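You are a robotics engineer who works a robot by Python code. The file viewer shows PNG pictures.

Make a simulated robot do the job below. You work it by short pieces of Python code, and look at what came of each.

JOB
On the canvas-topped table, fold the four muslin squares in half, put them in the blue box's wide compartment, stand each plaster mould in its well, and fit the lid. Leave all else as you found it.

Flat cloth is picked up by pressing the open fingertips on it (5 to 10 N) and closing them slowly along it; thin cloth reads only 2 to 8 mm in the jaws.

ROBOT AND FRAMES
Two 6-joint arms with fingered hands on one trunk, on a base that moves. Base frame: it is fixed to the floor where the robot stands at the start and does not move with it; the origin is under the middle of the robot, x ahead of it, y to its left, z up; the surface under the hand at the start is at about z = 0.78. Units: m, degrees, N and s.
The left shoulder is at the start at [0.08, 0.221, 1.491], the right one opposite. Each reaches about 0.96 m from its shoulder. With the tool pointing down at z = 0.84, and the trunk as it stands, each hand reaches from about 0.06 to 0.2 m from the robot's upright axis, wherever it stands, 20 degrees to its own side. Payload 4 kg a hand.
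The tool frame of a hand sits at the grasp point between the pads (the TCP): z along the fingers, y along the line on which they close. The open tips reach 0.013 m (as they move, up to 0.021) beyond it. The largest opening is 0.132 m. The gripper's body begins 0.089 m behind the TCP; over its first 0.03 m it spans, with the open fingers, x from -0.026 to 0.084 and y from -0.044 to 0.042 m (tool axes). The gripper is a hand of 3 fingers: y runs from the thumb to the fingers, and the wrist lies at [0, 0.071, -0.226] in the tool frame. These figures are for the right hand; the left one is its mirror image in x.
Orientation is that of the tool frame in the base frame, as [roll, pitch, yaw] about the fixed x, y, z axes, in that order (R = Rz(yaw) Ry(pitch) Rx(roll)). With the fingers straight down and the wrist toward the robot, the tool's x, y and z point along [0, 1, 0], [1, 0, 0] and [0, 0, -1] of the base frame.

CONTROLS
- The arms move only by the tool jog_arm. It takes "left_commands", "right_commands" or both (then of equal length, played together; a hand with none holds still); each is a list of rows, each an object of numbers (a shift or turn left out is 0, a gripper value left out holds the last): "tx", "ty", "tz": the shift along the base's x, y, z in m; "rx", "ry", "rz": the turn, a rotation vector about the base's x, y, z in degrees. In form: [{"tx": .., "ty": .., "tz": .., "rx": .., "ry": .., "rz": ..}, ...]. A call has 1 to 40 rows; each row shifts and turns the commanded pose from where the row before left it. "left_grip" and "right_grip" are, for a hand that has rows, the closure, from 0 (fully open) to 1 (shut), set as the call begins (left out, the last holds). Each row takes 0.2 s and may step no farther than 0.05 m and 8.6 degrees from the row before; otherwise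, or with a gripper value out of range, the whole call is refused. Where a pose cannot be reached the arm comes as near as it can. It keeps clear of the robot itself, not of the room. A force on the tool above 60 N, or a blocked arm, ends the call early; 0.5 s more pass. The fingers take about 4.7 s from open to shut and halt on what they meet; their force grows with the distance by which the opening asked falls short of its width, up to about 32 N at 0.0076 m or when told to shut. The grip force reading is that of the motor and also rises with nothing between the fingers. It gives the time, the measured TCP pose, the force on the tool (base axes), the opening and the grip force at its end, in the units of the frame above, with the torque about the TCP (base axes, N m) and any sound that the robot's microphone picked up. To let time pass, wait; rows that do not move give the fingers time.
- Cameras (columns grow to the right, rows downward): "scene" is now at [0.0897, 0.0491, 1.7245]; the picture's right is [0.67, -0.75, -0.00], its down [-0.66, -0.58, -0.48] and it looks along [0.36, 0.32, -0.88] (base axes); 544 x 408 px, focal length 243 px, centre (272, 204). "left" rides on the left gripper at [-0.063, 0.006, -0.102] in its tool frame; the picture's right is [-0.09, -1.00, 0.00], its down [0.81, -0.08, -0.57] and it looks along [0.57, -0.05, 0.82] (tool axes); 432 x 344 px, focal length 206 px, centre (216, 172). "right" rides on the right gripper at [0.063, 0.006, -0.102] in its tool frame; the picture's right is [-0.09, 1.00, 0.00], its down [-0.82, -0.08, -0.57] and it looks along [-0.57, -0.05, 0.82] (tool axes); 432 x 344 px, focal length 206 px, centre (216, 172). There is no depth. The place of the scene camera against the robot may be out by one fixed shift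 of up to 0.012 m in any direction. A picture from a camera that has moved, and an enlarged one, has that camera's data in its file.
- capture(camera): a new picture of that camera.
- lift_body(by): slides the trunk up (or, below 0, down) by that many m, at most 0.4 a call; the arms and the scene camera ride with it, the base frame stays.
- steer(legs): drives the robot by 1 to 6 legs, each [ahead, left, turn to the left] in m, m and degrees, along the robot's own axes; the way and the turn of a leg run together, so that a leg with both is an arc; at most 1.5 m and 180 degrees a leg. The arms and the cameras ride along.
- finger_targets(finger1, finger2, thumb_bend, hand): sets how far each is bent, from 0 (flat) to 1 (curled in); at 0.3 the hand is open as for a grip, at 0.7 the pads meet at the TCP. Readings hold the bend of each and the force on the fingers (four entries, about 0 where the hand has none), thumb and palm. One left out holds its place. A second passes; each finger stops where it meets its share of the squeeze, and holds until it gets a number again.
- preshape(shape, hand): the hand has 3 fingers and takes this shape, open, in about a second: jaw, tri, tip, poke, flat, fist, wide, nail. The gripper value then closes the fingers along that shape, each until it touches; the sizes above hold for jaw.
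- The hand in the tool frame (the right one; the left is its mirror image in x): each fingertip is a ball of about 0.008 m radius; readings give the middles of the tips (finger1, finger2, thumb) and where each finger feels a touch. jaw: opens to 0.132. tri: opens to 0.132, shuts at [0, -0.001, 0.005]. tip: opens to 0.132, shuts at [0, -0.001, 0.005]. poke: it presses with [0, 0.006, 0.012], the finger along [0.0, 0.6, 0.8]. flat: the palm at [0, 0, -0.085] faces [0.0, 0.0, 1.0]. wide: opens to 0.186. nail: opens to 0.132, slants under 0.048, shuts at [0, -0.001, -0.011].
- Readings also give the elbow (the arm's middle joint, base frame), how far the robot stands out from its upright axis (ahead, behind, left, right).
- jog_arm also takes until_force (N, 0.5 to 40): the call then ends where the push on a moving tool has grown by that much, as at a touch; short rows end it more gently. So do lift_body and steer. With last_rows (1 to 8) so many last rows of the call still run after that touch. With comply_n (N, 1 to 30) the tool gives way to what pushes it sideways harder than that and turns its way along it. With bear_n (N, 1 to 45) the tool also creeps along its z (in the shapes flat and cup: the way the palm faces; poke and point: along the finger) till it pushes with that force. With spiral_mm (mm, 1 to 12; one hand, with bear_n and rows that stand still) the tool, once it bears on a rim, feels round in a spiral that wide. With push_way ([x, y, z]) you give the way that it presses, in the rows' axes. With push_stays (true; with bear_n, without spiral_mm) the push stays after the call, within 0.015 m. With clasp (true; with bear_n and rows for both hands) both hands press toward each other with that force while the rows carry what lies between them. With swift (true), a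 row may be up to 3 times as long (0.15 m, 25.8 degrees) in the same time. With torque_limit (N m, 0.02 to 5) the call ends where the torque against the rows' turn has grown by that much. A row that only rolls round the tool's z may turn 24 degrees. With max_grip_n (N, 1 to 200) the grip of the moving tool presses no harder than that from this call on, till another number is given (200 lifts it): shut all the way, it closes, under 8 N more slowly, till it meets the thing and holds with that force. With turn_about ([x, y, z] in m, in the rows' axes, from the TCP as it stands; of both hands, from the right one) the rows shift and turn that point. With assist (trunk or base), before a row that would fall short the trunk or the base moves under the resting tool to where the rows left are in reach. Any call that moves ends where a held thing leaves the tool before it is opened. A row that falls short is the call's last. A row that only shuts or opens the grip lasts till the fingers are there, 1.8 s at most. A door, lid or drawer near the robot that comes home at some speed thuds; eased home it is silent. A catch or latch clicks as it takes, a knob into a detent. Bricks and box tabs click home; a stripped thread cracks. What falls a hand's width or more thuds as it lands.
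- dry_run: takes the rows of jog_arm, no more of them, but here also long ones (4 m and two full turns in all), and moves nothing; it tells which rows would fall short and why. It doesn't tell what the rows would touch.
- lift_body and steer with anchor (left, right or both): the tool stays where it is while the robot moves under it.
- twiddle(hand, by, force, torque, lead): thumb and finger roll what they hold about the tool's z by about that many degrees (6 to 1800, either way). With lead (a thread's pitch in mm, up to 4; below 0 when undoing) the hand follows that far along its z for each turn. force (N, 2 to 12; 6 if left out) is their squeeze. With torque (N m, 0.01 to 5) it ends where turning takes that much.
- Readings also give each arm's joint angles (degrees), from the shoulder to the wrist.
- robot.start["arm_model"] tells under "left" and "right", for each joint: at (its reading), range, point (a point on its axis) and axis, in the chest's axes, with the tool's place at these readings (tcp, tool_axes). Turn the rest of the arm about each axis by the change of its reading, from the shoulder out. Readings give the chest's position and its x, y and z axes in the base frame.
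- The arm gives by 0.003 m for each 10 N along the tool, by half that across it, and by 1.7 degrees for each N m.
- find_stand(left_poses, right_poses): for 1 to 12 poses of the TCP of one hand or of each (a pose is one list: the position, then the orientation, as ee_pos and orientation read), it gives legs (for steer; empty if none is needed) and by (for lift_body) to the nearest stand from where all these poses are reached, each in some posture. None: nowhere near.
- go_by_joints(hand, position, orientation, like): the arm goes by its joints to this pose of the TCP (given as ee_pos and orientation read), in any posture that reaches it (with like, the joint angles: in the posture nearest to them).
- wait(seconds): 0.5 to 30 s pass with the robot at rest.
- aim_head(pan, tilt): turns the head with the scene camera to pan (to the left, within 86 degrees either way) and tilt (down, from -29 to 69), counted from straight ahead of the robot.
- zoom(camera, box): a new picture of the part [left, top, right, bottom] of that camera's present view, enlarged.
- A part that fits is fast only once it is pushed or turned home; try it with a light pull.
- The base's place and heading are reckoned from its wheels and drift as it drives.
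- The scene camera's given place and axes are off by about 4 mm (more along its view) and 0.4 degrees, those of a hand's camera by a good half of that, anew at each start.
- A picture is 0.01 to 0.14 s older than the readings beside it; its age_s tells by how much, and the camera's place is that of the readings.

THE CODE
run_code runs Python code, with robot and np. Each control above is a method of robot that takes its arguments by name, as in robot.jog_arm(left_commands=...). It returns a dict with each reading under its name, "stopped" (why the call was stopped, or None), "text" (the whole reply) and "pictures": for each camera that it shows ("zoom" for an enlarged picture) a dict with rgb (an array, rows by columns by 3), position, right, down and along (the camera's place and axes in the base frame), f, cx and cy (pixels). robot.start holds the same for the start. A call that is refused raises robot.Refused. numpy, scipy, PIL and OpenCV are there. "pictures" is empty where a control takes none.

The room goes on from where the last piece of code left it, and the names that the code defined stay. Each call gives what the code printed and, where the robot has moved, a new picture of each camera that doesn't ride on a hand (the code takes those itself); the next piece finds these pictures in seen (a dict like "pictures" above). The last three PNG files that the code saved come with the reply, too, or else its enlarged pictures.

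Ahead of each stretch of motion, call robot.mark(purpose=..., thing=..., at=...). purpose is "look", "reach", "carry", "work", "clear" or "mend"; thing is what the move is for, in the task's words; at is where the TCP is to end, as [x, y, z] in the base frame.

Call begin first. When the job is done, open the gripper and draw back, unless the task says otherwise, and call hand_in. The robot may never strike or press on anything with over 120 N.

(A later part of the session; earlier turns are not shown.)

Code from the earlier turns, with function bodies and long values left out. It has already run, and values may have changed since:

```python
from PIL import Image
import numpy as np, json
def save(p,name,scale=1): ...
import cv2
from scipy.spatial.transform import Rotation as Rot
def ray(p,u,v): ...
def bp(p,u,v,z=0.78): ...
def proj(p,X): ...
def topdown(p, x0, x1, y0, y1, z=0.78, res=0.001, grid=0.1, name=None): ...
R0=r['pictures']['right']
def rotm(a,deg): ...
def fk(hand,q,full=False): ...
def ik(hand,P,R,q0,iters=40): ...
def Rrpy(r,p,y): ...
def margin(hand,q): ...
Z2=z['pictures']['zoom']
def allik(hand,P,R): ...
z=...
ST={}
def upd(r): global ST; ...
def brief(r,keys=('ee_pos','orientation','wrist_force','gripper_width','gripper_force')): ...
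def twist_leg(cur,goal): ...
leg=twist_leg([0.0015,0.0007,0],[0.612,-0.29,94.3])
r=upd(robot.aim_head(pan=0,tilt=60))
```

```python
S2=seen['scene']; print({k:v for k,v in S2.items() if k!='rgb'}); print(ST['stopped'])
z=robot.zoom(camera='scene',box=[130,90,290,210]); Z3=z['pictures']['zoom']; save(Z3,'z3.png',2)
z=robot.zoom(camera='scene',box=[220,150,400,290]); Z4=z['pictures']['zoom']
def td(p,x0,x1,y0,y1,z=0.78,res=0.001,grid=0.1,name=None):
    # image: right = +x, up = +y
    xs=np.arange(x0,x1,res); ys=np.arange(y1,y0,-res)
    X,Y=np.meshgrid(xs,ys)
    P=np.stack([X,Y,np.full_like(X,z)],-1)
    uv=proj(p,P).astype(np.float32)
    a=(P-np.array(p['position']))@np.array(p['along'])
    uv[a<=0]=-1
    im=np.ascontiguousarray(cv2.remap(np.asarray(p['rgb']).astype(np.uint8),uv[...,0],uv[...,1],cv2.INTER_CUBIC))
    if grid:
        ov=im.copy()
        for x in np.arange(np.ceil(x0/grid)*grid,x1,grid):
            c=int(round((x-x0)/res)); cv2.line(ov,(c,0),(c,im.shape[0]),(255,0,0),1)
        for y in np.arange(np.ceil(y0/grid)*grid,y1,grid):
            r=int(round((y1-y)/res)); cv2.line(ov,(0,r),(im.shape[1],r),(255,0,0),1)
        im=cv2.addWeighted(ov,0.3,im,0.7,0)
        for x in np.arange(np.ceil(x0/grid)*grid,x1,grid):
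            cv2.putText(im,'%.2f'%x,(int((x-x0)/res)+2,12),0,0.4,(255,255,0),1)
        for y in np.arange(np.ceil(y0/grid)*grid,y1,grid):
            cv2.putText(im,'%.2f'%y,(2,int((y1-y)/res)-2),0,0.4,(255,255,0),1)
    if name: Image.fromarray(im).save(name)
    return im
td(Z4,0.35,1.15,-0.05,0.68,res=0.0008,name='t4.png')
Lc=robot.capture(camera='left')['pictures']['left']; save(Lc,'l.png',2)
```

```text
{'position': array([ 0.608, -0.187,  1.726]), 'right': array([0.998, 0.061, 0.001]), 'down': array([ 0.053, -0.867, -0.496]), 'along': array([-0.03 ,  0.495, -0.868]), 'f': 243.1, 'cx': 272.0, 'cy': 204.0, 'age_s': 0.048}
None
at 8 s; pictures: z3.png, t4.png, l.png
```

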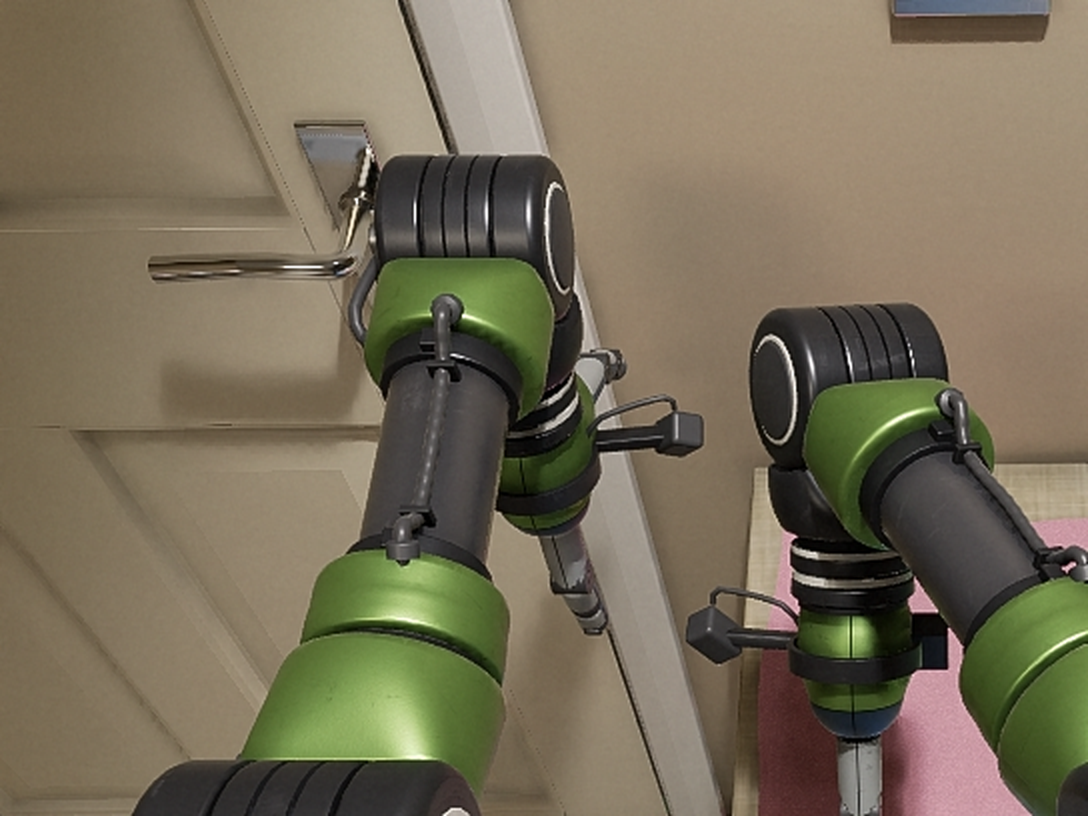

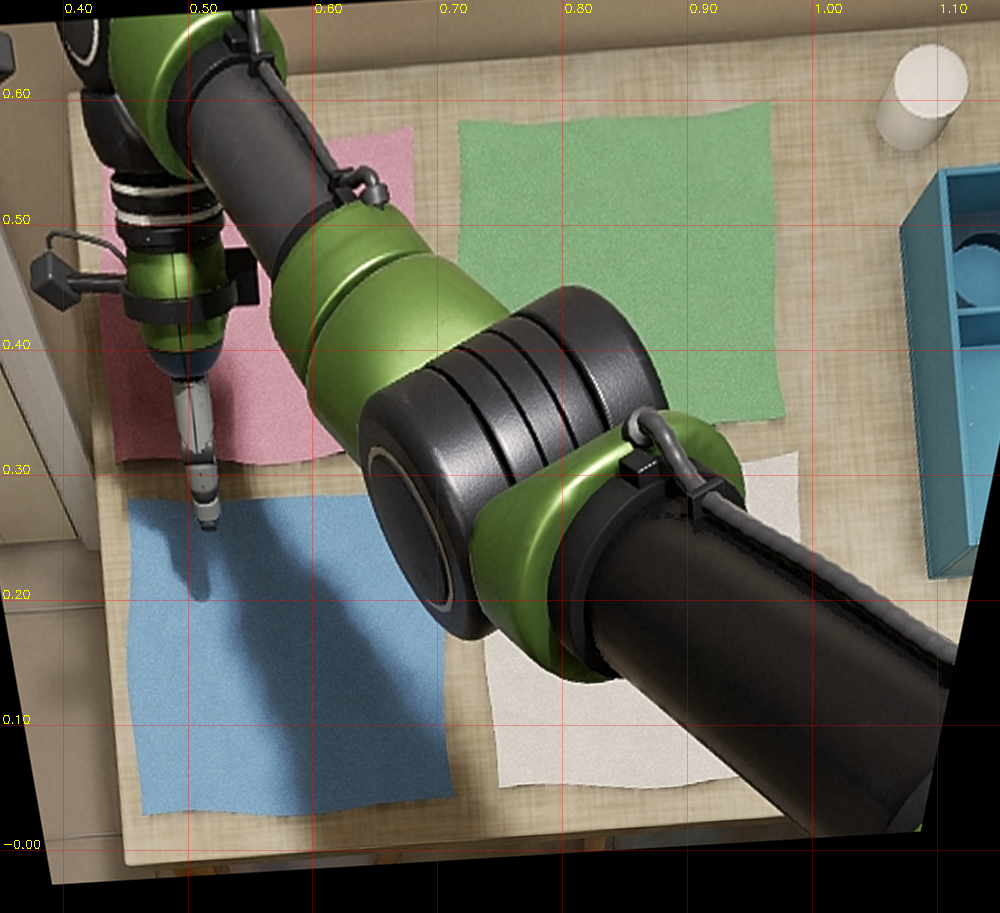

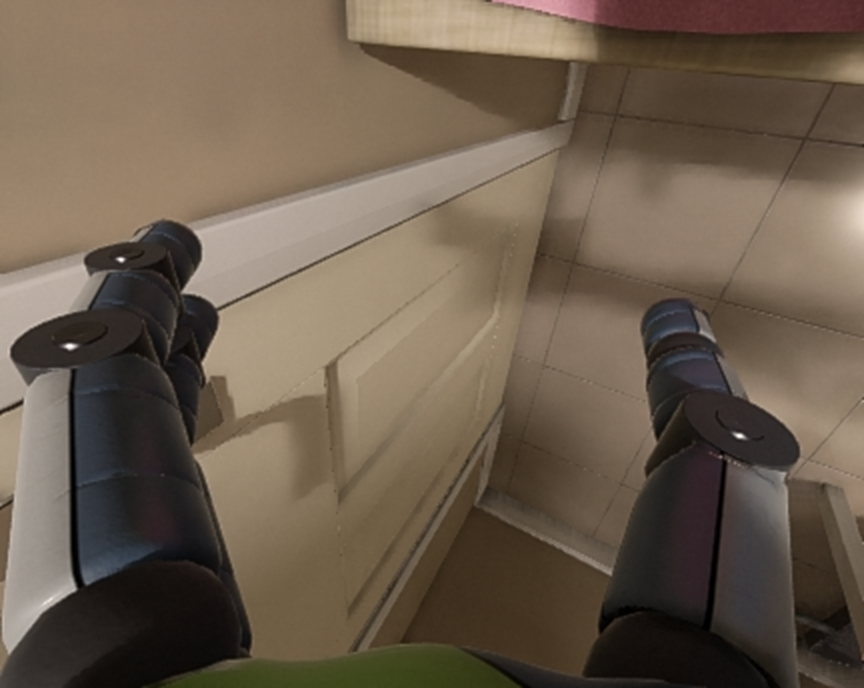

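```python
z=robot.zoom(camera='scene',box=[210,260,370,380]); Z5=z['pictures']['zoom']; save(Z5,'z5.png',2)
z=robot.zoom(camera='scene',box=[360,140,540,275]); Z6=z['pictures']['zoom']; save(Z6,'z6.png',2)
td(S2,0.0,1.6,-0.3,0.7,z=0,res=0.002,name='t5.png');
```

```text
at 8 s; pictures: z5.png, z6.png, t5.png
```

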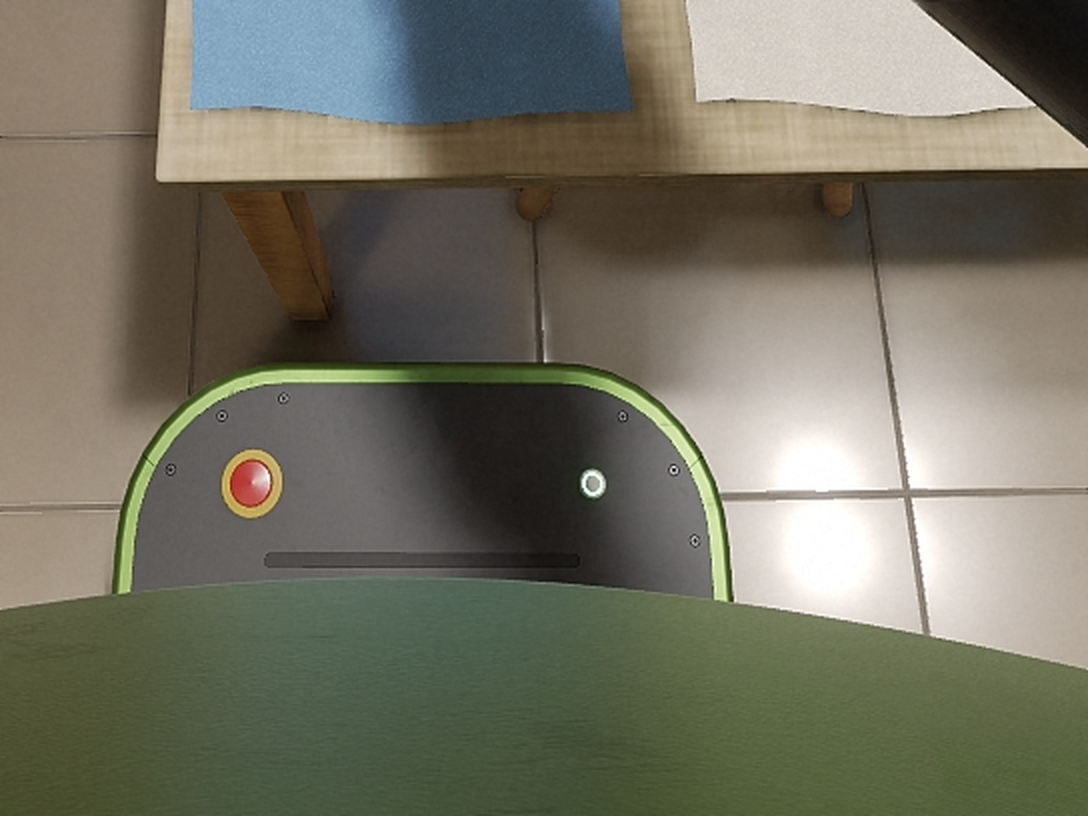

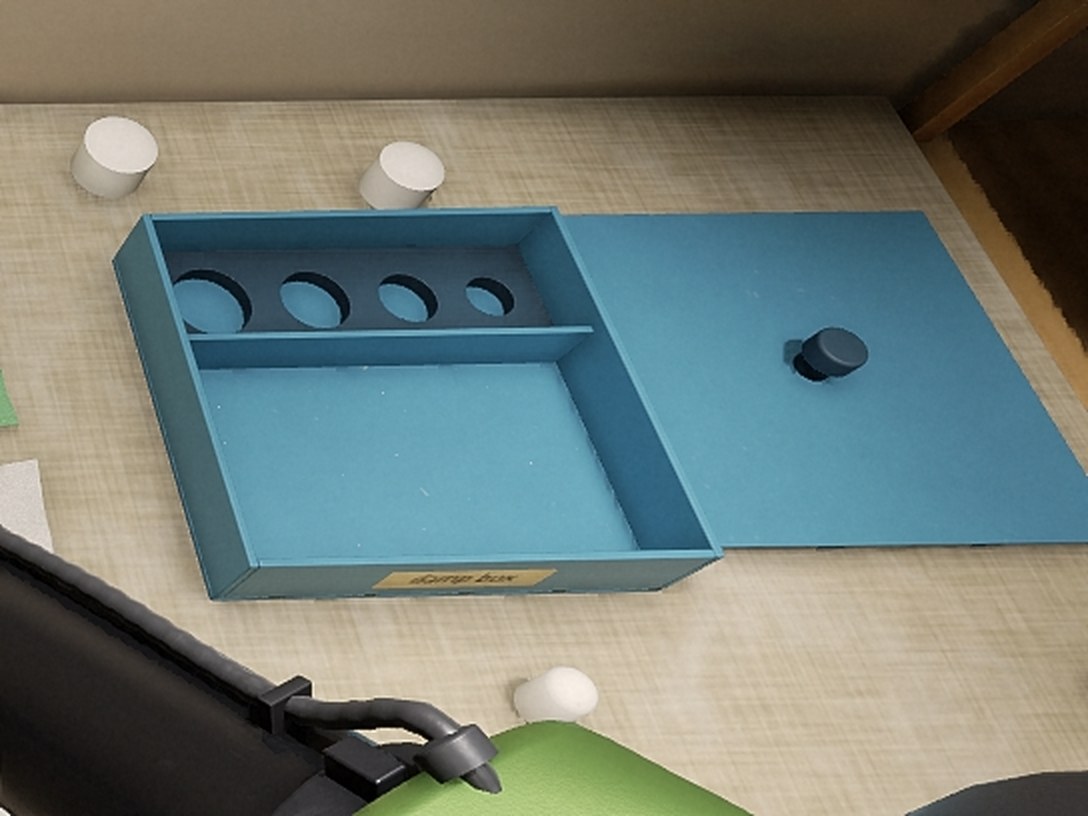

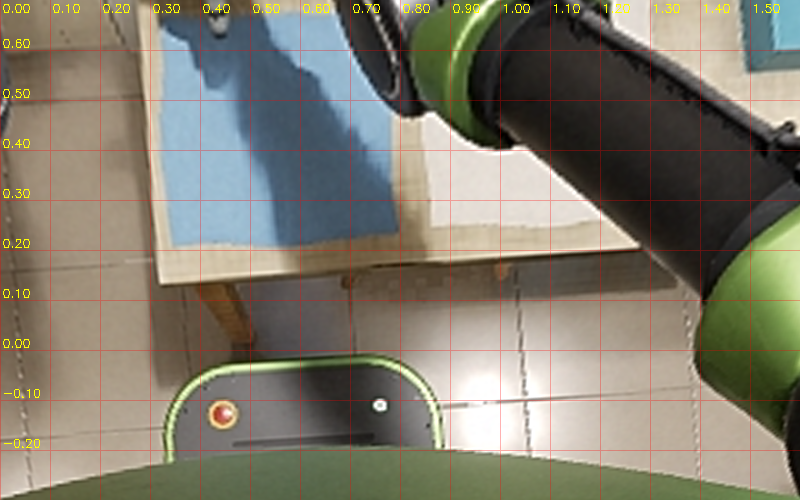

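```python
def pose(h,r=None):
    r=r or ST
    return np.array(r[h+'_ee_pos'],float),Rrpy(*r[h+'_orientation'])
def chest(r=None):
    r=r or ST
    return np.array(r['chest position'],float),np.array(r['chest axes'],float).T
def w2c(P,R,r=None):
    c,A=chest(r); return A.T@(np.array(P)-c),A.T@R
def c2w(P,R,r=None):
    c,A=chest(r); return A@P+c,A@R
def rows_of(start,poses):
    P,R=start; rows=[]
    for p,r in poses:
        d=np.array(p)-P; w=np.degrees(Rot.from_matrix(r@R.T).as_rotvec())
        rows.append(dict(tx=float(d[0]),ty=float(d[1]),tz=float(d[2]),rx=float(w[0]),ry=float(w[1]),rz=float(w[2])))
        P,R=np.array(p),r
    return rows
def rowmax(rows):
    return max(np.linalg.norm([r['tx'],r['ty'],r['tz']]) for r in rows),max(np.linalg.norm([r['rx'],r['ry'],r['rz']]) for r in rows)
def Rdown(yaw): return Rrpy(180,0,yaw)
def sm(s): return s*s*(3-2*s)
TOE=8
def cloth_grasps(c,ang,half=0.095,z=0.79):
    # c centre (xy), ang: direction of the fold line (deg, world); returns {hand:(P,R)}
    u=np.array([np.cos(np.radians(ang)),np.sin(np.radians(ang)),0]); C=np.array([c[0],c[1],z])
    return {'left':(C-half*u,Rdown(ang+TOE)),'right':(C+half*u,Rdown(ang-TOE))}
for h in ('left','right'):
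    print(h,c2w(*fk(h,ST[h+'_joint angles']))[0],pose(h)[0])
G=cloth_grasps((0.581,0.159),2.0,z=1.04)
paths={};N=30
for h,sg in (('left',1),('right',-1)):
    q0=np.array(ST[h+'_joint angles'],float)
    q1,e,er=ik(h,*w2c(*G[h]),[-20,10,0,110,-20,-80,-155]); print(h,q1,e,er)
    ps=[]
    for k in range(1,N+1):
        s=k/N; s2=0.5*s+0.5*sm(s)
        q=q0+(q1-q0)*s2
        if h=='right': q[0]=q0[0]+(q1[0]-q0[0])*s2+10*np.sin(np.pi*s)
        P,R,pts,ax=fk(h,q,True); ps.append(c2w(P,R)+(c2w(pts[5],R)[0],))
    paths[h]=ps
for k in range(0,N,2):
    a,b=paths['left'][k],paths['right'][k]
    camL=a[0]+a[1]@[-0.075,0,-0.102]; camR=b[0]+b[1]@[0.075,0,-0.102]
    print(k,a[0],b[0],'wrists',round(np.linalg.norm(a[2]-b[2]),3),'cams',round(np.linalg.norm(camL-camR),3),'tcp',round(np.linalg.norm(a[0]-b[0]),3))
rowsL=rows_of(pose('left'),[p[:2] for p in paths['left'][:-1]]+[G['left']]); rowsR=rows_of(pose('right'),[p[:2] for p in paths['right'][:-1]]+[G['right']])
print(rowmax(rowsL),rowmax(rowsR))
print(robot.dry_run(left_commands=rowsL,right_commands=rowsR)['text'])
```

```text
left [0.351 0.415 0.963] [0.35  0.418 0.961]
right [0.527 0.261 0.924] [0.526 0.265 0.922]
left [ -22.416   -2.178    0.     124.453  -18.137  -86.17  -155.824] 0.00012179087469906196 0.013460338293678408
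right [ -25.431   -1.732    0.     123.998  -21.602  -87.892 -151.028] 0.0001606512580106696 0.013095122350487796
0 [0.359 0.415 0.964] [0.532 0.27  0.922] wrists 0.184 cams 0.11 tcp 0.23
2 [0.378 0.415 0.966] [0.54  0.289 0.921] wrists 0.193 cams 0.094 tcp 0.211
4 [0.402 0.411 0.969] [0.547 0.305 0.921] wrists 0.201 cams 0.08 tcp 0.186
6 [0.428 0.403 0.974] [0.553 0.318 0.925] wrists 0.208 cams 0.073 tcp 0.159
8 [0.455 0.388 0.979] [0.558 0.324 0.932] wrists 0.212 cams 0.079 tcp 0.13
10 [0.48  0.368 0.984] [0.563 0.322 0.942] wrists 0.213 cams 0.096 tcp 0.103
12 [0.502 0.342 0.988] [0.569 0.313 0.952] wrists 0.212 cams 0.124 tcp 0.082
14 [0.517 0.313 0.993] [0.577 0.296 0.963] wrists 0.209 cams 0.158 tcp 0.069
16 [0.526 0.282 0.997] [0.588 0.275 0.972] wrists 0.204 cams 0.195 tcp 0.067
18 [0.529 0.252 1.001] [0.601 0.251 0.981] wrists 0.199 cams 0.233 tcp 0.075
20 [0.526 0.225 1.006] [0.617 0.228 0.99 ] wrists 0.193 cams 0.267 tcp 0.093
22 [0.519 0.202 1.013] [0.634 0.208 0.999] wrists 0.187 cams 0.296 tcp 0.116
24 [0.509 0.184 1.02 ] [0.651 0.191 1.01 ] wrists 0.182 cams 0.318 tcp 0.142
26 [0.499 0.169 1.028] [0.664 0.177 1.023] wrists 0.177 cams 0.332 tcp 0.165
28 [0.49  0.159 1.036] [0.673 0.167 1.035] wrists 0.173 cams 0.338 tcp 0.184
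(np.float64(0.016965018744973873), np.float64(7.454294809366602)) (np.float64(0.014655717321336288), np.float64(7.900129215922481))
right hand would fall short: row 1 (row 1: joint 5 at its end (1 is at the shoulder); short by 0.004 m and 2.0 degrees; another posture of the arm reaches the last pose; with assist the robot looks for a place from which the rows are in reach)
left fingertips at the last pose, as now bent (base frame): [[0.488, 0.079, 1.036], [0.511, 0.083, 1.036], [0.474, 0.228, 1.037]]
right fingertips at the last pose, as now bent (base frame): [[0.681, 0.085, 1.036], [0.657, 0.088, 1.036], [0.685, 0.235, 1.037]]
at 8 s; pictures: scene
```

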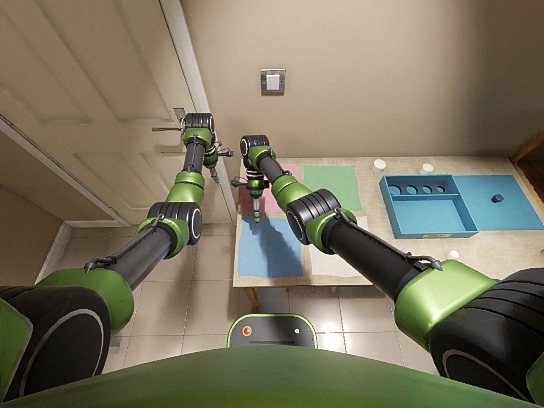

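```python
def hand_pts(h,P,R,op=0.132):
    sx=1 if h=='right' else -1
    pts=[];rad=[]
    w=op/2+0.008
    for s in (-1,1):
        for a,b in ((w,0.005),((w+0.04)/2+0.012,-0.04),(0.04,-0.085)):
            pts.append([0,s*a,b]);rad.append(0.022)
    pts+=[[0,0,-0.11],[0,0.02,-0.16],[0,0.071,-0.226],[sx*0.068,0.006,-0.105]];rad+=[0.045,0.045,0.062,0.022]
    return P+np.array(pts)@R.T,np.array(rad)
def hand_gap(a,b,op=0.132):
    A,ra=hand_pts('left',*a[:2],op);B,rb=hand_pts('right',*b[:2],op)
    return (np.linalg.norm(A[:,None]-B[None],axis=-1)-ra[:,None]-rb[None]).min()
paths={};N=30
for h in ('left','right'):
    q0=np.array(ST[h+'_joint angles'],float)
    q1,e,er=ik(h,*w2c(*G[h]),[-20,10,0,110,-20,-80,-155])
    Pf,Rf=c2w(*fk(h,q0)); P0,R0_=pose(h); dP=P0-Pf; dR=Rot.from_matrix(R0_@Rf.T).as_rotvec()
    ps=[]
    for k in range(1,N+1):
        s=k/N; s2=0.6*s+0.4*sm(s)
        q=q0+(q1-q0)*s2
        q[0]+=(20 if h=='right' else 5)*np.sin(np.pi*s)
        if h=='right': q[5]+=8*np.sin(np.pi*s**0.6)
        P,R=c2w(*fk(h,q)); ps.append((P+dP*(1-s),Rot.from_rotvec(dR*(1-s)).as_matrix()@R))
    ps[-1]=G[h]; paths[h]=ps
for k in range(0,N,2):
    a,b=paths['left'][k],paths['right'][k]
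    print(k,a[0],b[0],round(hand_gap(a,b),3),'left max y',hand_pts('left',*a)[0][:,1].max().round(3),'minz',hand_pts('right',*b)[0][:,2].min().round(3))
rowsL=rows_of(pose('left'),paths['left']); rowsR=rows_of(pose('right'),paths['right'])
print(rowmax(rowsL),rowmax(rowsR))
print(robot.dry_run(left_commands=rowsL,right_commands=rowsR)['text'])
```

```text
0 [0.353 0.419 0.962] [0.533 0.291 0.918] 0.061 left max y 0.485 minz 0.907
2 [0.363 0.418 0.964] [0.556 0.329 0.916] 0.057 left max y 0.482 minz 0.897
4 [0.377 0.413 0.968] [0.581 0.359 0.92 ] 0.075 left max y 0.475 minz 0.892
6 [0.394 0.405 0.972] [0.605 0.38  0.927] 0.105 left max y 0.46 minz 0.89
8 [0.413 0.392 0.977] [0.626 0.391 0.937] 0.106 left max y 0.438 minz 0.892
10 [0.434 0.374 0.982] [0.643 0.39  0.948] 0.083 left max y 0.407 minz 0.897
12 [0.453 0.351 0.987] [0.655 0.38  0.959] 0.061 left max y 0.37 minz 0.905
14 [0.469 0.324 0.991] [0.663 0.36  0.968] 0.045 left max y 0.326 minz 0.916
16 [0.482 0.295 0.996] [0.668 0.335 0.977] 0.034 left max y 0.311 minz 0.928
18 [0.49  0.265 1.   ] [0.671 0.305 0.984] 0.03 left max y 0.296 minz 0.942
20 [0.494 0.238 1.005] [0.674 0.274 0.992] 0.033 left max y 0.282 minz 0.958
22 [0.494 0.213 1.011] [0.677 0.244 1.   ] 0.046 left max y 0.268 minz 0.975
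24 [0.492 0.192 1.019] [0.679 0.217 1.011] 0.068 left max y 0.255 minz 0.993
26 [0.49  0.174 1.027] [0.679 0.193 1.022] 0.079 left max y 0.243 minz 1.011
28 [0.487 0.161 1.036] [0.678 0.172 1.034] 0.057 left max y 0.233 minz 1.027
(np.float64(0.016029830689075056), np.float64(7.177645654083239)) (np.float64(0.027076597831804376), np.float64(7.915895354536878))
every row is in reach
left fingertips at the last pose, as now bent (base frame): [[0.487, 0.079, 1.036], [0.511, 0.083, 1.036], [0.474, 0.228, 1.037]]
right fingertips at the last pose, as now bent (base frame): [[0.681, 0.086, 1.036], [0.657, 0.089, 1.036], [0.685, 0.235, 1.037]]
at 8 s; pictures: scene
```

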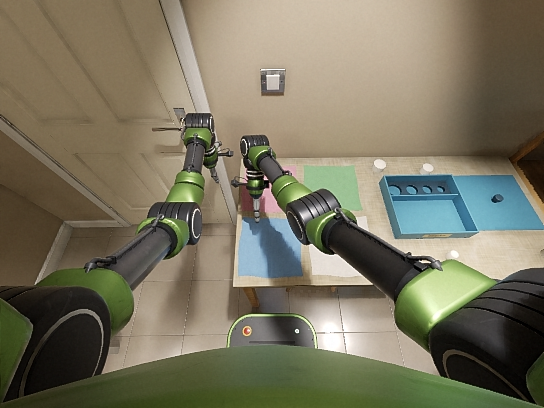

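```python
robot.mark(purpose='reach',thing='blue muslin square',at=[0.676,0.162,0.79])
r=upd(robot.jog_arm(left_commands=rowsL,right_commands=rowsR,left_grip=0.62,right_grip=0.62)); brief(r)
if r['stopped'] is None:
    r=upd(robot.lift_body(by=-0.17)); brief(r)
print(r['left_fingertips'],r['right_fingertips'],r['left_bend'])
def cap(c): return robot.capture(camera=c)['pictures'][c]
def zoom(c,box): return robot.zoom(camera=c,box=[int(b) for b in box])['pictures']['zoom']
Lc=cap('left');Rc=cap('right')
def side(ps,name,scale=1.5):
    im=np.hstack([np.asarray(p['rgb'] if isinstance(p,dict) else p) for p in ps]); im=Image.fromarray(im.astype(np.uint8)); im.resize((int(im.width*scale),int(im.height*scale)),Image.LANCZOS).save(name)
side([Lc,Rc],'h.png')
```

```text
t 14.8 stopped None base [0.6162, -0.2973, 93.6] chest [0.6153, -0.2933, 1.491]
  left ('ee_pos', [0.4862, 0.1544, 1.0407]) ('orientation', [179.9, -0.2, 10.2]) ('wrist_force', [1.3, -0.4, -0.5]) ('gripper_width', 0.05) ('gripper_force', 0.0) q [-22.5, -2.5, 0.0, 125.1, -18.2, -86.5, -155.5]
  right ('ee_pos', [0.6765, 0.1603, 1.0406]) ('orientation', [179.9, -0.2, -6.0]) ('wrist_force', [0.0, 0.3, -0.4]) ('gripper_width', 0.0498) ('gripper_force', 0.1) q [-25.7, -2.1, 0.0, 124.7, -21.9, -88.3, -151.0]
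t 17.3 stopped None base [0.6162, -0.2973, 93.6] chest [0.6153, -0.2932, 1.3207]
  left ('ee_pos', [0.4866, 0.1542, 0.8719]) ('orientation', [179.9, -0.3, 10.2]) ('wrist_force', [0.7, -0.5, -0.8]) ('gripper_width', 0.05) ('gripper_force', 0.1) q [-22.6, -2.4, 0.0, 125.3, -18.2, -86.8, -155.5]
  right ('ee_pos', [0.6764, 0.1601, 0.8717]) ('orientation', [179.9, -0.2, -6.1]) ('wrist_force', [-0.4, 0.2, -0.5]) ('gripper_width', 0.0498) ('gripper_force', 0.0) q [-25.7, -2.0, 0.0, 124.8, -21.9, -88.6, -151.0]
[[-0.0121, 0.0332, 0.0054], [0.0125, 0.0328, 0.0049], [-0.0002, -0.0344, 0.0037]] [[0.0122, 0.0329, 0.0045], [-0.0121, 0.0326, 0.0054], [-0.0001, -0.0343, 0.0039]] [0.55, 0.55, 0.55]
at 17 s; pictures: scene, h.png
```

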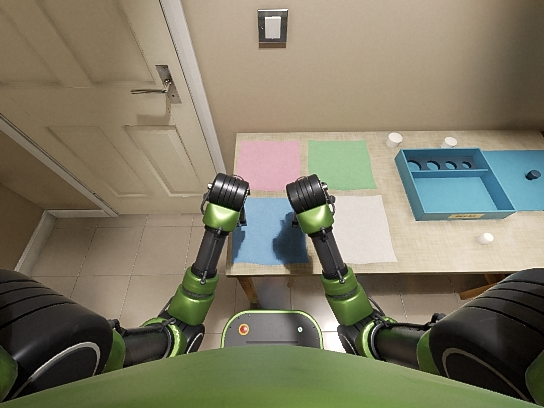

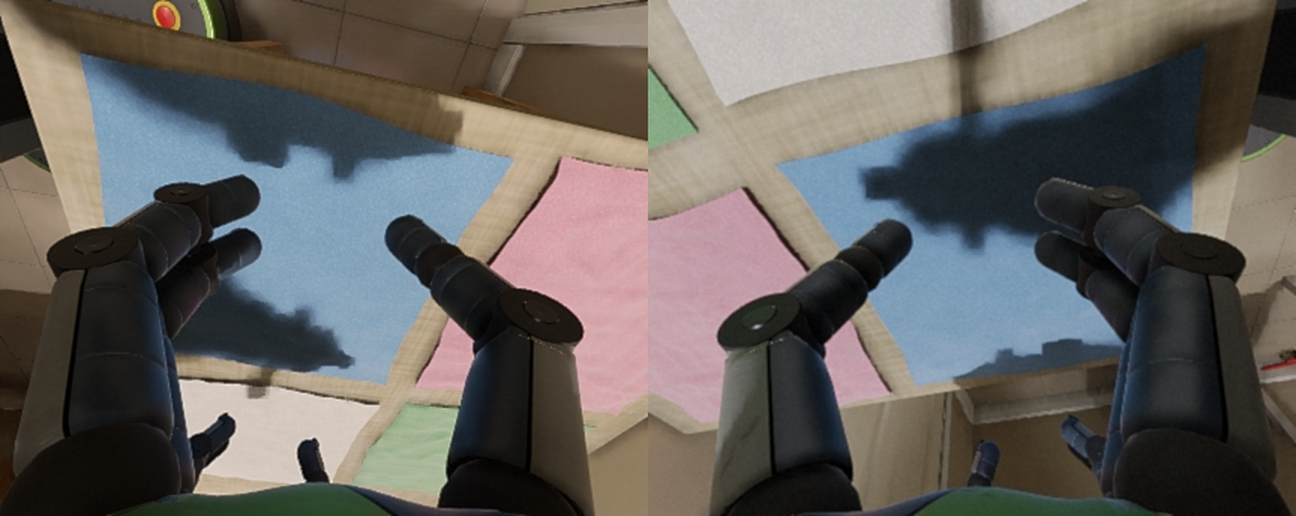

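```python
a=td(Lc,0.4,0.8,-0.02,0.38,res=0.0008,grid=0.05); b=td(Rc,0.4,0.8,-0.02,0.38,res=0.0008,grid=0.05)
side([a,b],'h.png',1.2)
Z7=zoom('scene',[215,125,415,275]); td(Z7,0.35,1.15,-0.05,0.68,res=0.0008,grid=0.05,name='t4.png');
Z8=zoom('scene',[385,125,544,245]); save(Z8,'z.png',2)
```

```text
at 17 s; pictures: h.png, t4.png, z.png
```

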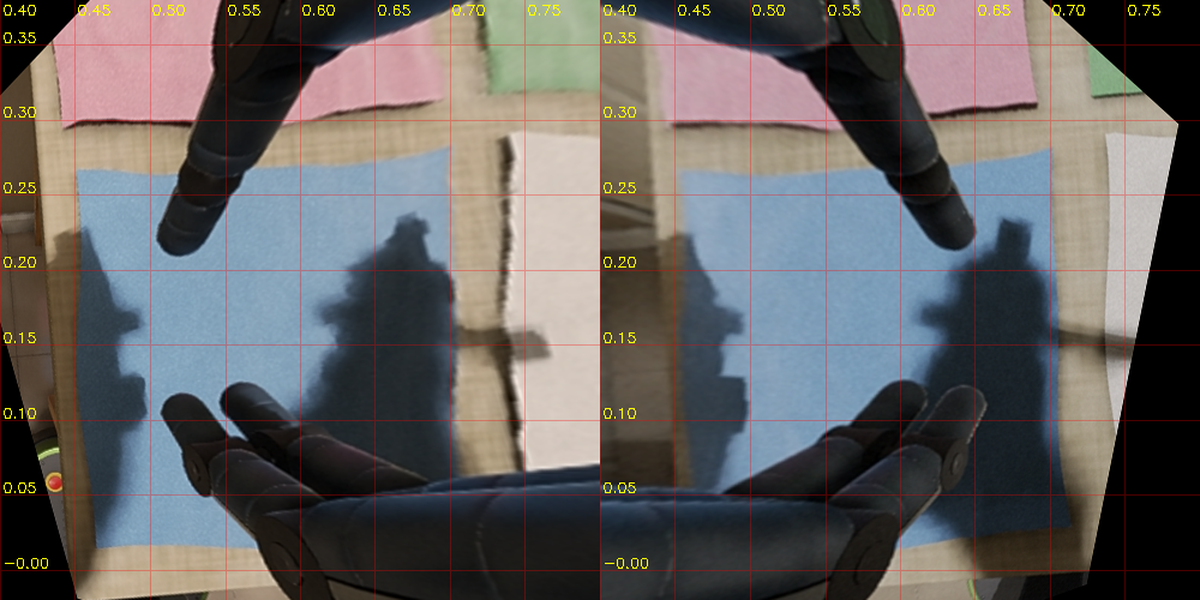

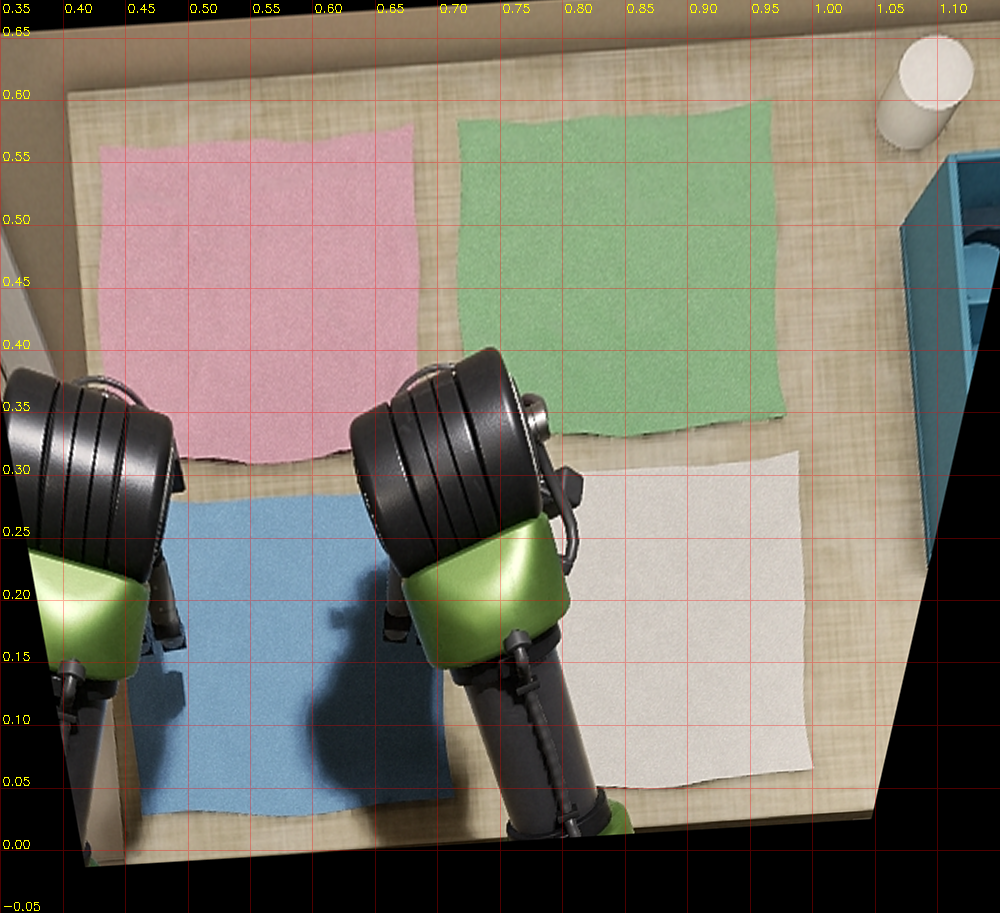

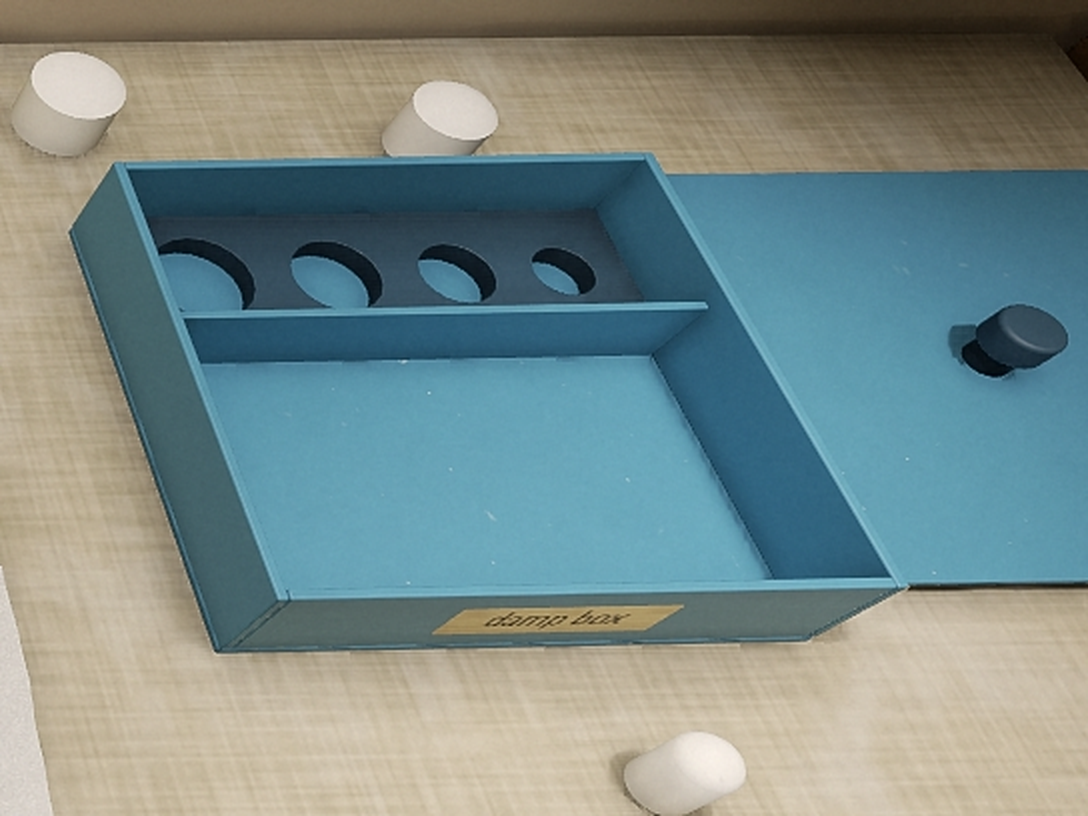

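```python
def interp(a,b,s):
    P=a[0]+(b[0]-a[0])*s
    R=Rot.from_rotvec(Rot.from_matrix(b[1]@a[1].T).as_rotvec()*s).as_matrix()@a[1]
    return P,R
def still(n): return [dict(tx=0.0) for _ in range(n)]
def both(pl,pr,check=False,**kw):
    rl=rows_of(pose('left'),pl); rr=rows_of(pose('right'),pr)
    if check:
        t=robot.dry_run(left_commands=rl,right_commands=rr)['text']
        if 'every row is in reach' not in t: raise RuntimeError(t)
    return upd(robot.jog_arm(left_commands=rl,right_commands=rr,**kw))
def line(h,goal,n,ease=True):
    a=pose(h); return [interp(a,goal,(1-(1-k/n)**1.6) if ease else k/n) for k in range(1,n+1)]
G=cloth_grasps((0.581,0.146),3.1,z=0.802)
robot.mark(purpose='reach',thing='blue muslin square',at=G['right'][0].tolist())
r=both(line('left',G['left'],5),line('right',G['right'],5),check=True); brief(r)
r=upd(robot.jog_arm(left_commands=still(6),right_commands=still(6),bear_n=7)); brief(r)
print(r['left_finger forces'],r['right_finger forces'])
Lc=cap('left');Rc=cap('right');side([Lc,Rc],'h.png')
```

```text
t 18.9 stopped None base [0.6162, -0.2973, 93.6] chest [0.6154, -0.2938, 1.3209]
  left ('ee_pos', [0.4866, 0.1405, 0.8015]) ('orientation', [179.8, 0.3, 10.7]) ('wrist_force', [1.3, -0.5, -0.3]) ('gripper_width', 0.05) ('gripper_force', 0.0) q [-23.7, -8.0, 0.0, 118.4, -20.1, -75.7, -150.3]
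  right ('ee_pos', [0.6767, 0.151, 0.8013]) ('orientation', [180.0, 0.2, -4.6]) ('wrist_force', [-0.7, 0.7, -0.1]) ('gripper_width', 0.0498) ('gripper_force', 0.1) q [-26.0, -7.4, 0.0, 117.7, -21.7, -76.3, -147.1]
t 20.4 stopped None base [0.6162, -0.2973, 93.6] chest [0.6155, -0.2957, 1.3211]
  left ('ee_pos', [0.4866, 0.1405, 0.7948]) ('orientation', [179.9, 0.2, 10.7]) ('wrist_force', [-0.1, -2.0, 9.1]) ('gripper_width', 0.0508) ('gripper_force', 0.0) q [-23.7, -8.1, 0.0, 117.2, -20.2, -74.4, -149.9]
  right ('ee_pos', [0.6763, 0.151, 0.7945]) ('orientation', [180.0, 0.3, -4.6]) ('wrist_force', [0.6, 0.0, 8.0]) ('gripper_width', 0.0504) ('gripper_force', 0.0) q [-25.9, -7.5, 0.0, 116.5, -21.6, -75.2, -146.8]
[0.0, 0.0, 0.0, 0.0, 0.1, 0.1] [0.1, 0.0, 0.1, 0.0, 0.1, 0.0]
at 20 s; pictures: scene, h.png
```

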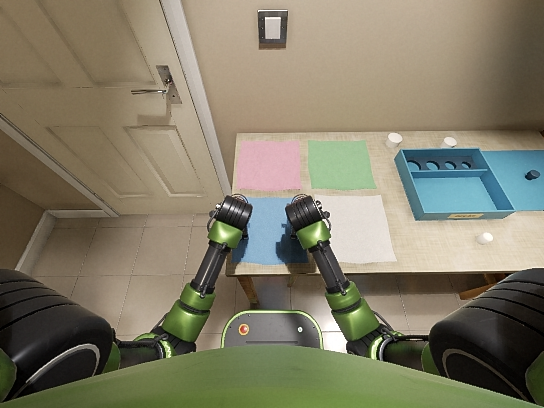

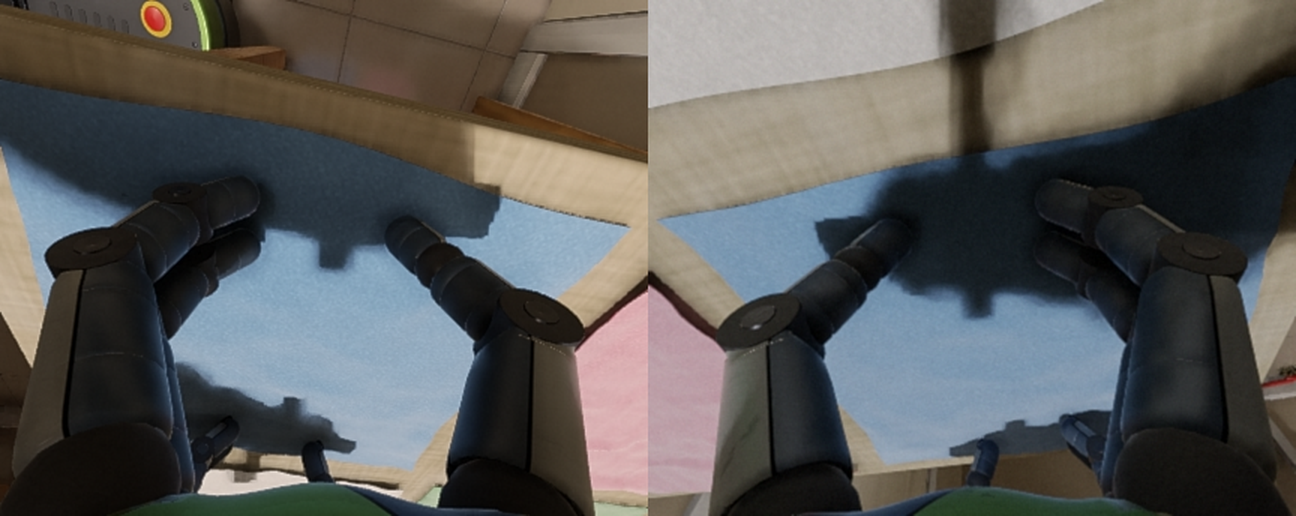

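```python
r=upd(robot.jog_arm(left_commands=still(11),right_commands=still(11),bear_n=7,left_grip=1,right_grip=1)); brief(r)
print(r['left_finger forces'],r['right_finger forces'],r['left_fingertips'],r['right_fingertips'])
Lc=cap('left');Rc=cap('right');side([Lc,Rc],'h.png')
save(zoom('scene',[205,180,345,285]),'z.png',1.5)
```

```text
t 26.5 stopped None base [0.6162, -0.2973, 93.6] chest [0.6152, -0.2953, 1.3209]
  left ('ee_pos', [0.4864, 0.1404, 0.7921]) ('orientation', [-179.9, 0.2, 10.8]) ('wrist_force', [0.2, -1.3, 6.9]) ('gripper_width', 0.0072) ('gripper_force', 31.6) q [-23.7, -8.4, 0.0, 117.0, -20.3, -73.9, -149.6]
  right ('ee_pos', [0.676, 0.1507, 0.7916]) ('orientation', [-179.7, 0.3, -4.6]) ('wrist_force', [-1.5, -0.3, 5.8]) ('gripper_width', 0.0031) ('gripper_force', 32.2) q [-26.1, -7.8, 0.0, 116.3, -21.9, -74.5, -146.3]
[0.0, 0.0, 0.0, 0.1, 0.0, 0.0] [0.1, 0.1, 0.1, 0.1, 0.0, 0.0] [[-0.012, -0.0029, 0.0017], [0.0122, -0.0012, 0.0026], [-0.0008, -0.0132, 0.0009]] [[0.012, -0.0062, 0.0007], [-0.0118, -0.0045, 0.0018], [-0.0002, -0.008, -0.0009]]
at 27 s; pictures: scene, h.png, z.png
```

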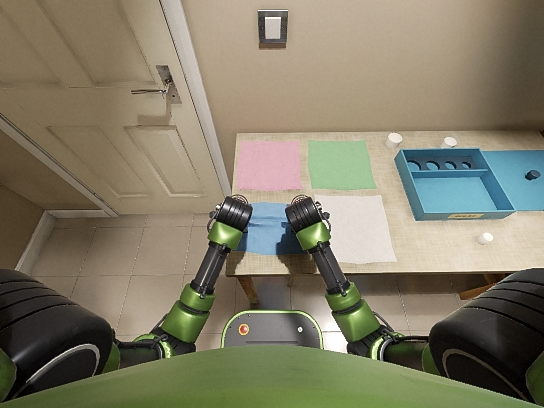

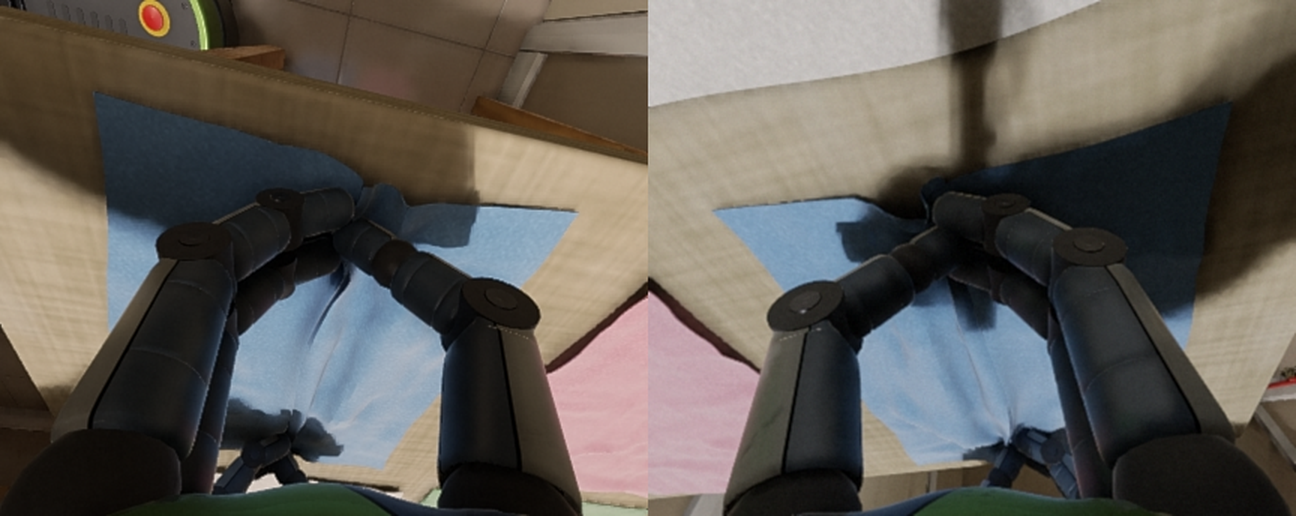

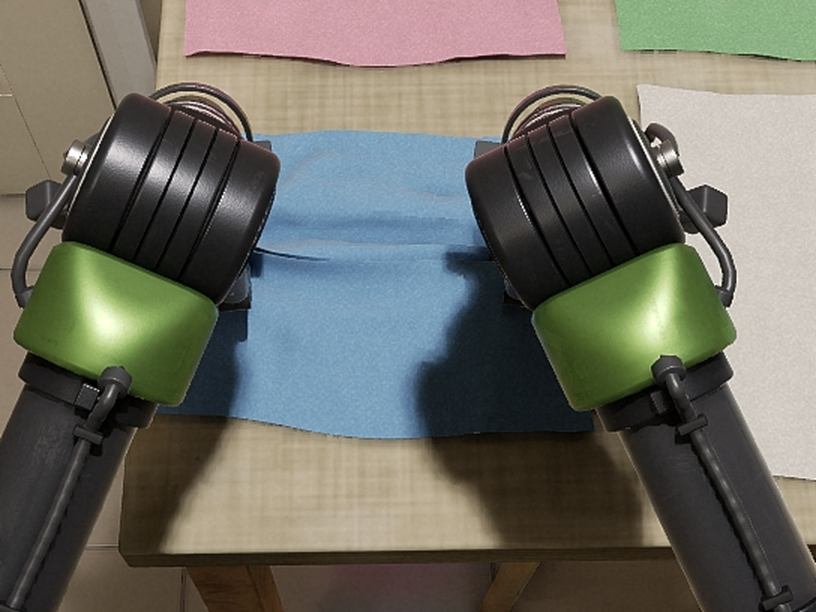

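```python
def shift_rows(offsets):
    rows=[];prev=np.zeros(3)
    for o in offsets:
        d=np.array(o,float)-prev; prev=np.array(o,float); rows.append(dict(tx=float(d[0]),ty=float(d[1]),tz=float(d[2])))
    return rows
def frame(ang):
    a=np.radians(ang); return np.array([np.cos(a),np.sin(a),0]),np.array([-np.sin(a),np.cos(a),0]),np.array([0,0,1.])
u,v,w=frame(3.6)
N=12
offs=[w*0.145*sm(k/N)*0.5+w*0.145*0.5*k/N+v*0.055*sm(max(0,(k/N-0.35)/0.65)) for k in range(1,N+1)]
rows=shift_rows(offs)
robot.mark(purpose='work',thing='blue muslin square (fold in half)',at=(pose('right')[0]+offs[-1]).tolist())
r=upd(robot.jog_arm(left_commands=rows,right_commands=rows)); brief(r)
Lc=cap('left');Rc=cap('right');side([Lc,Rc],'h.png')
save(zoom('scene',[205,160,345,265]),'z.png',1.5)
```

```text
t 29.5 stopped None base [0.6162, -0.2973, 93.6] chest [0.6153, -0.2929, 1.3209]
  left ('ee_pos', [0.4829, 0.1952, 0.9335]) ('orientation', [179.8, 0.3, 10.7]) ('wrist_force', [1.0, -0.1, -1.1]) ('gripper_width', 0.007) ('gripper_force', 31.8) q [-20.3, 8.4, 0.0, 124.4, -17.6, -96.0, -160.2]
  right ('ee_pos', [0.6724, 0.206, 0.9342]) ('orientation', [-179.9, 0.2, -4.6]) ('wrist_force', [-1.1, -0.5, -0.6]) ('gripper_width', 0.0016) ('gripper_force', 31.7) q [-22.5, 8.9, 0.0, 123.8, -19.1, -96.3, -157.7]
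at 30 s; pictures: scene, h.png, z.png
```

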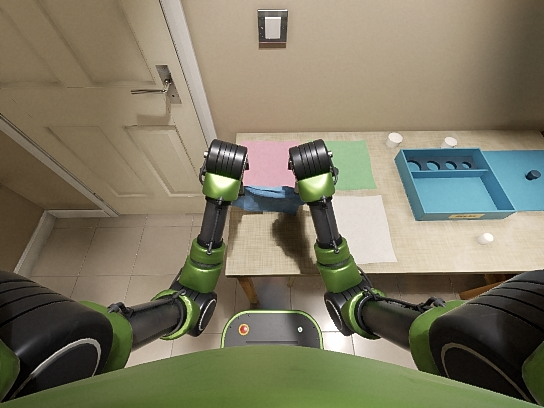

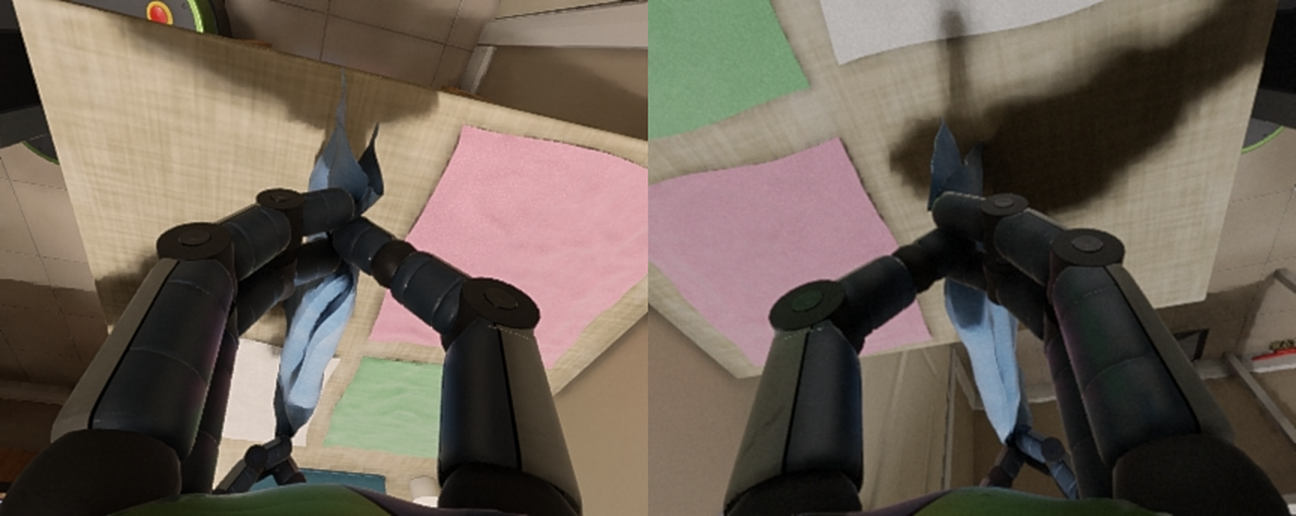

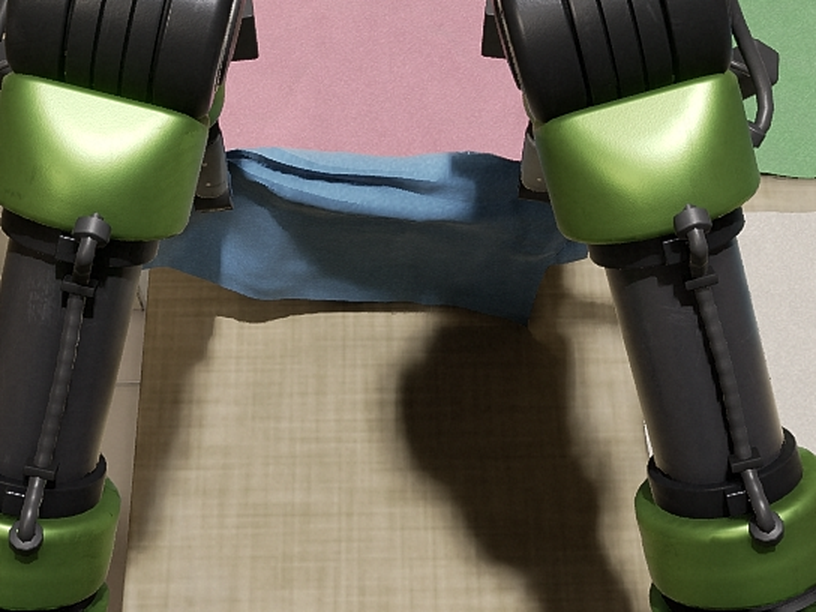

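```python
def lay_offsets(z_start,z_end,run,N=14,z_touch=0.905):
    # polyline in (along, z), resampled smoothly
    key=np.array([[0,z_start],[0.012,z_touch],[0.35*run,z_end+0.062],[0.72*run,z_end+0.017],[run,z_end]])
    if z_start-z_touch<0.012: key=np.delete(key,1,0)
    from scipy.interpolate import PchipInterpolator
    d=np.r_[0,np.cumsum(np.linalg.norm(np.diff(key,axis=0),axis=1))]
    f=PchipInterpolator(d/d[-1],key)
    return [f(0.6*k/N+0.4*sm(k/N)) for k in range(1,N+1)]
z0=pose('right')[0][2]
pts=lay_offsets(z0,0.801,0.125)
N=len(pts)
oL=[-v*a+w*(z-z0)-u*0.003*min(1,(k+1)/4) for k,(a,z) in enumerate(pts)]
oR=[-v*a+w*(z-z0)+u*0.003*min(1,(k+1)/4) for k,(a,z) in enumerate(pts)]
robot.mark(purpose='work',thing='blue muslin square (fold in half)',at=(pose('right')[0]+oR[-1]).tolist())
r=upd(robot.jog_arm(left_commands=shift_rows(oL),right_commands=shift_rows(oR))); brief(r)
Lc=cap('left');Rc=cap('right');side([Lc,Rc],'h.png')
save(zoom('scene',[205,180,345,285]),'z.png',1.5)
```

```text
t 33.4 stopped None base [0.6162, -0.2973, 93.6] chest [0.6154, -0.2943, 1.3209]
  left ('ee_pos', [0.4875, 0.0706, 0.8003]) ('orientation', [179.9, 0.2, 10.7]) ('wrist_force', [3.0, 0.0, -0.3]) ('gripper_width', 0.007) ('gripper_force', 31.8) q [-29.3, -18.1, 0.0, 126.8, -23.3, -76.0, -144.6]
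  right ('ee_pos', [0.6832, 0.0812, 0.801]) ('orientation', [-179.9, 0.2, -4.6]) ('wrist_force', [-1.4, 1.0, -1.0]) ('gripper_width', 0.0014) ('gripper_force', 32.1) q [-32.3, -17.2, 0.0, 126.2, -25.2, -77.5, -141.0]
at 34 s; pictures: scene, h.png, z.png
```

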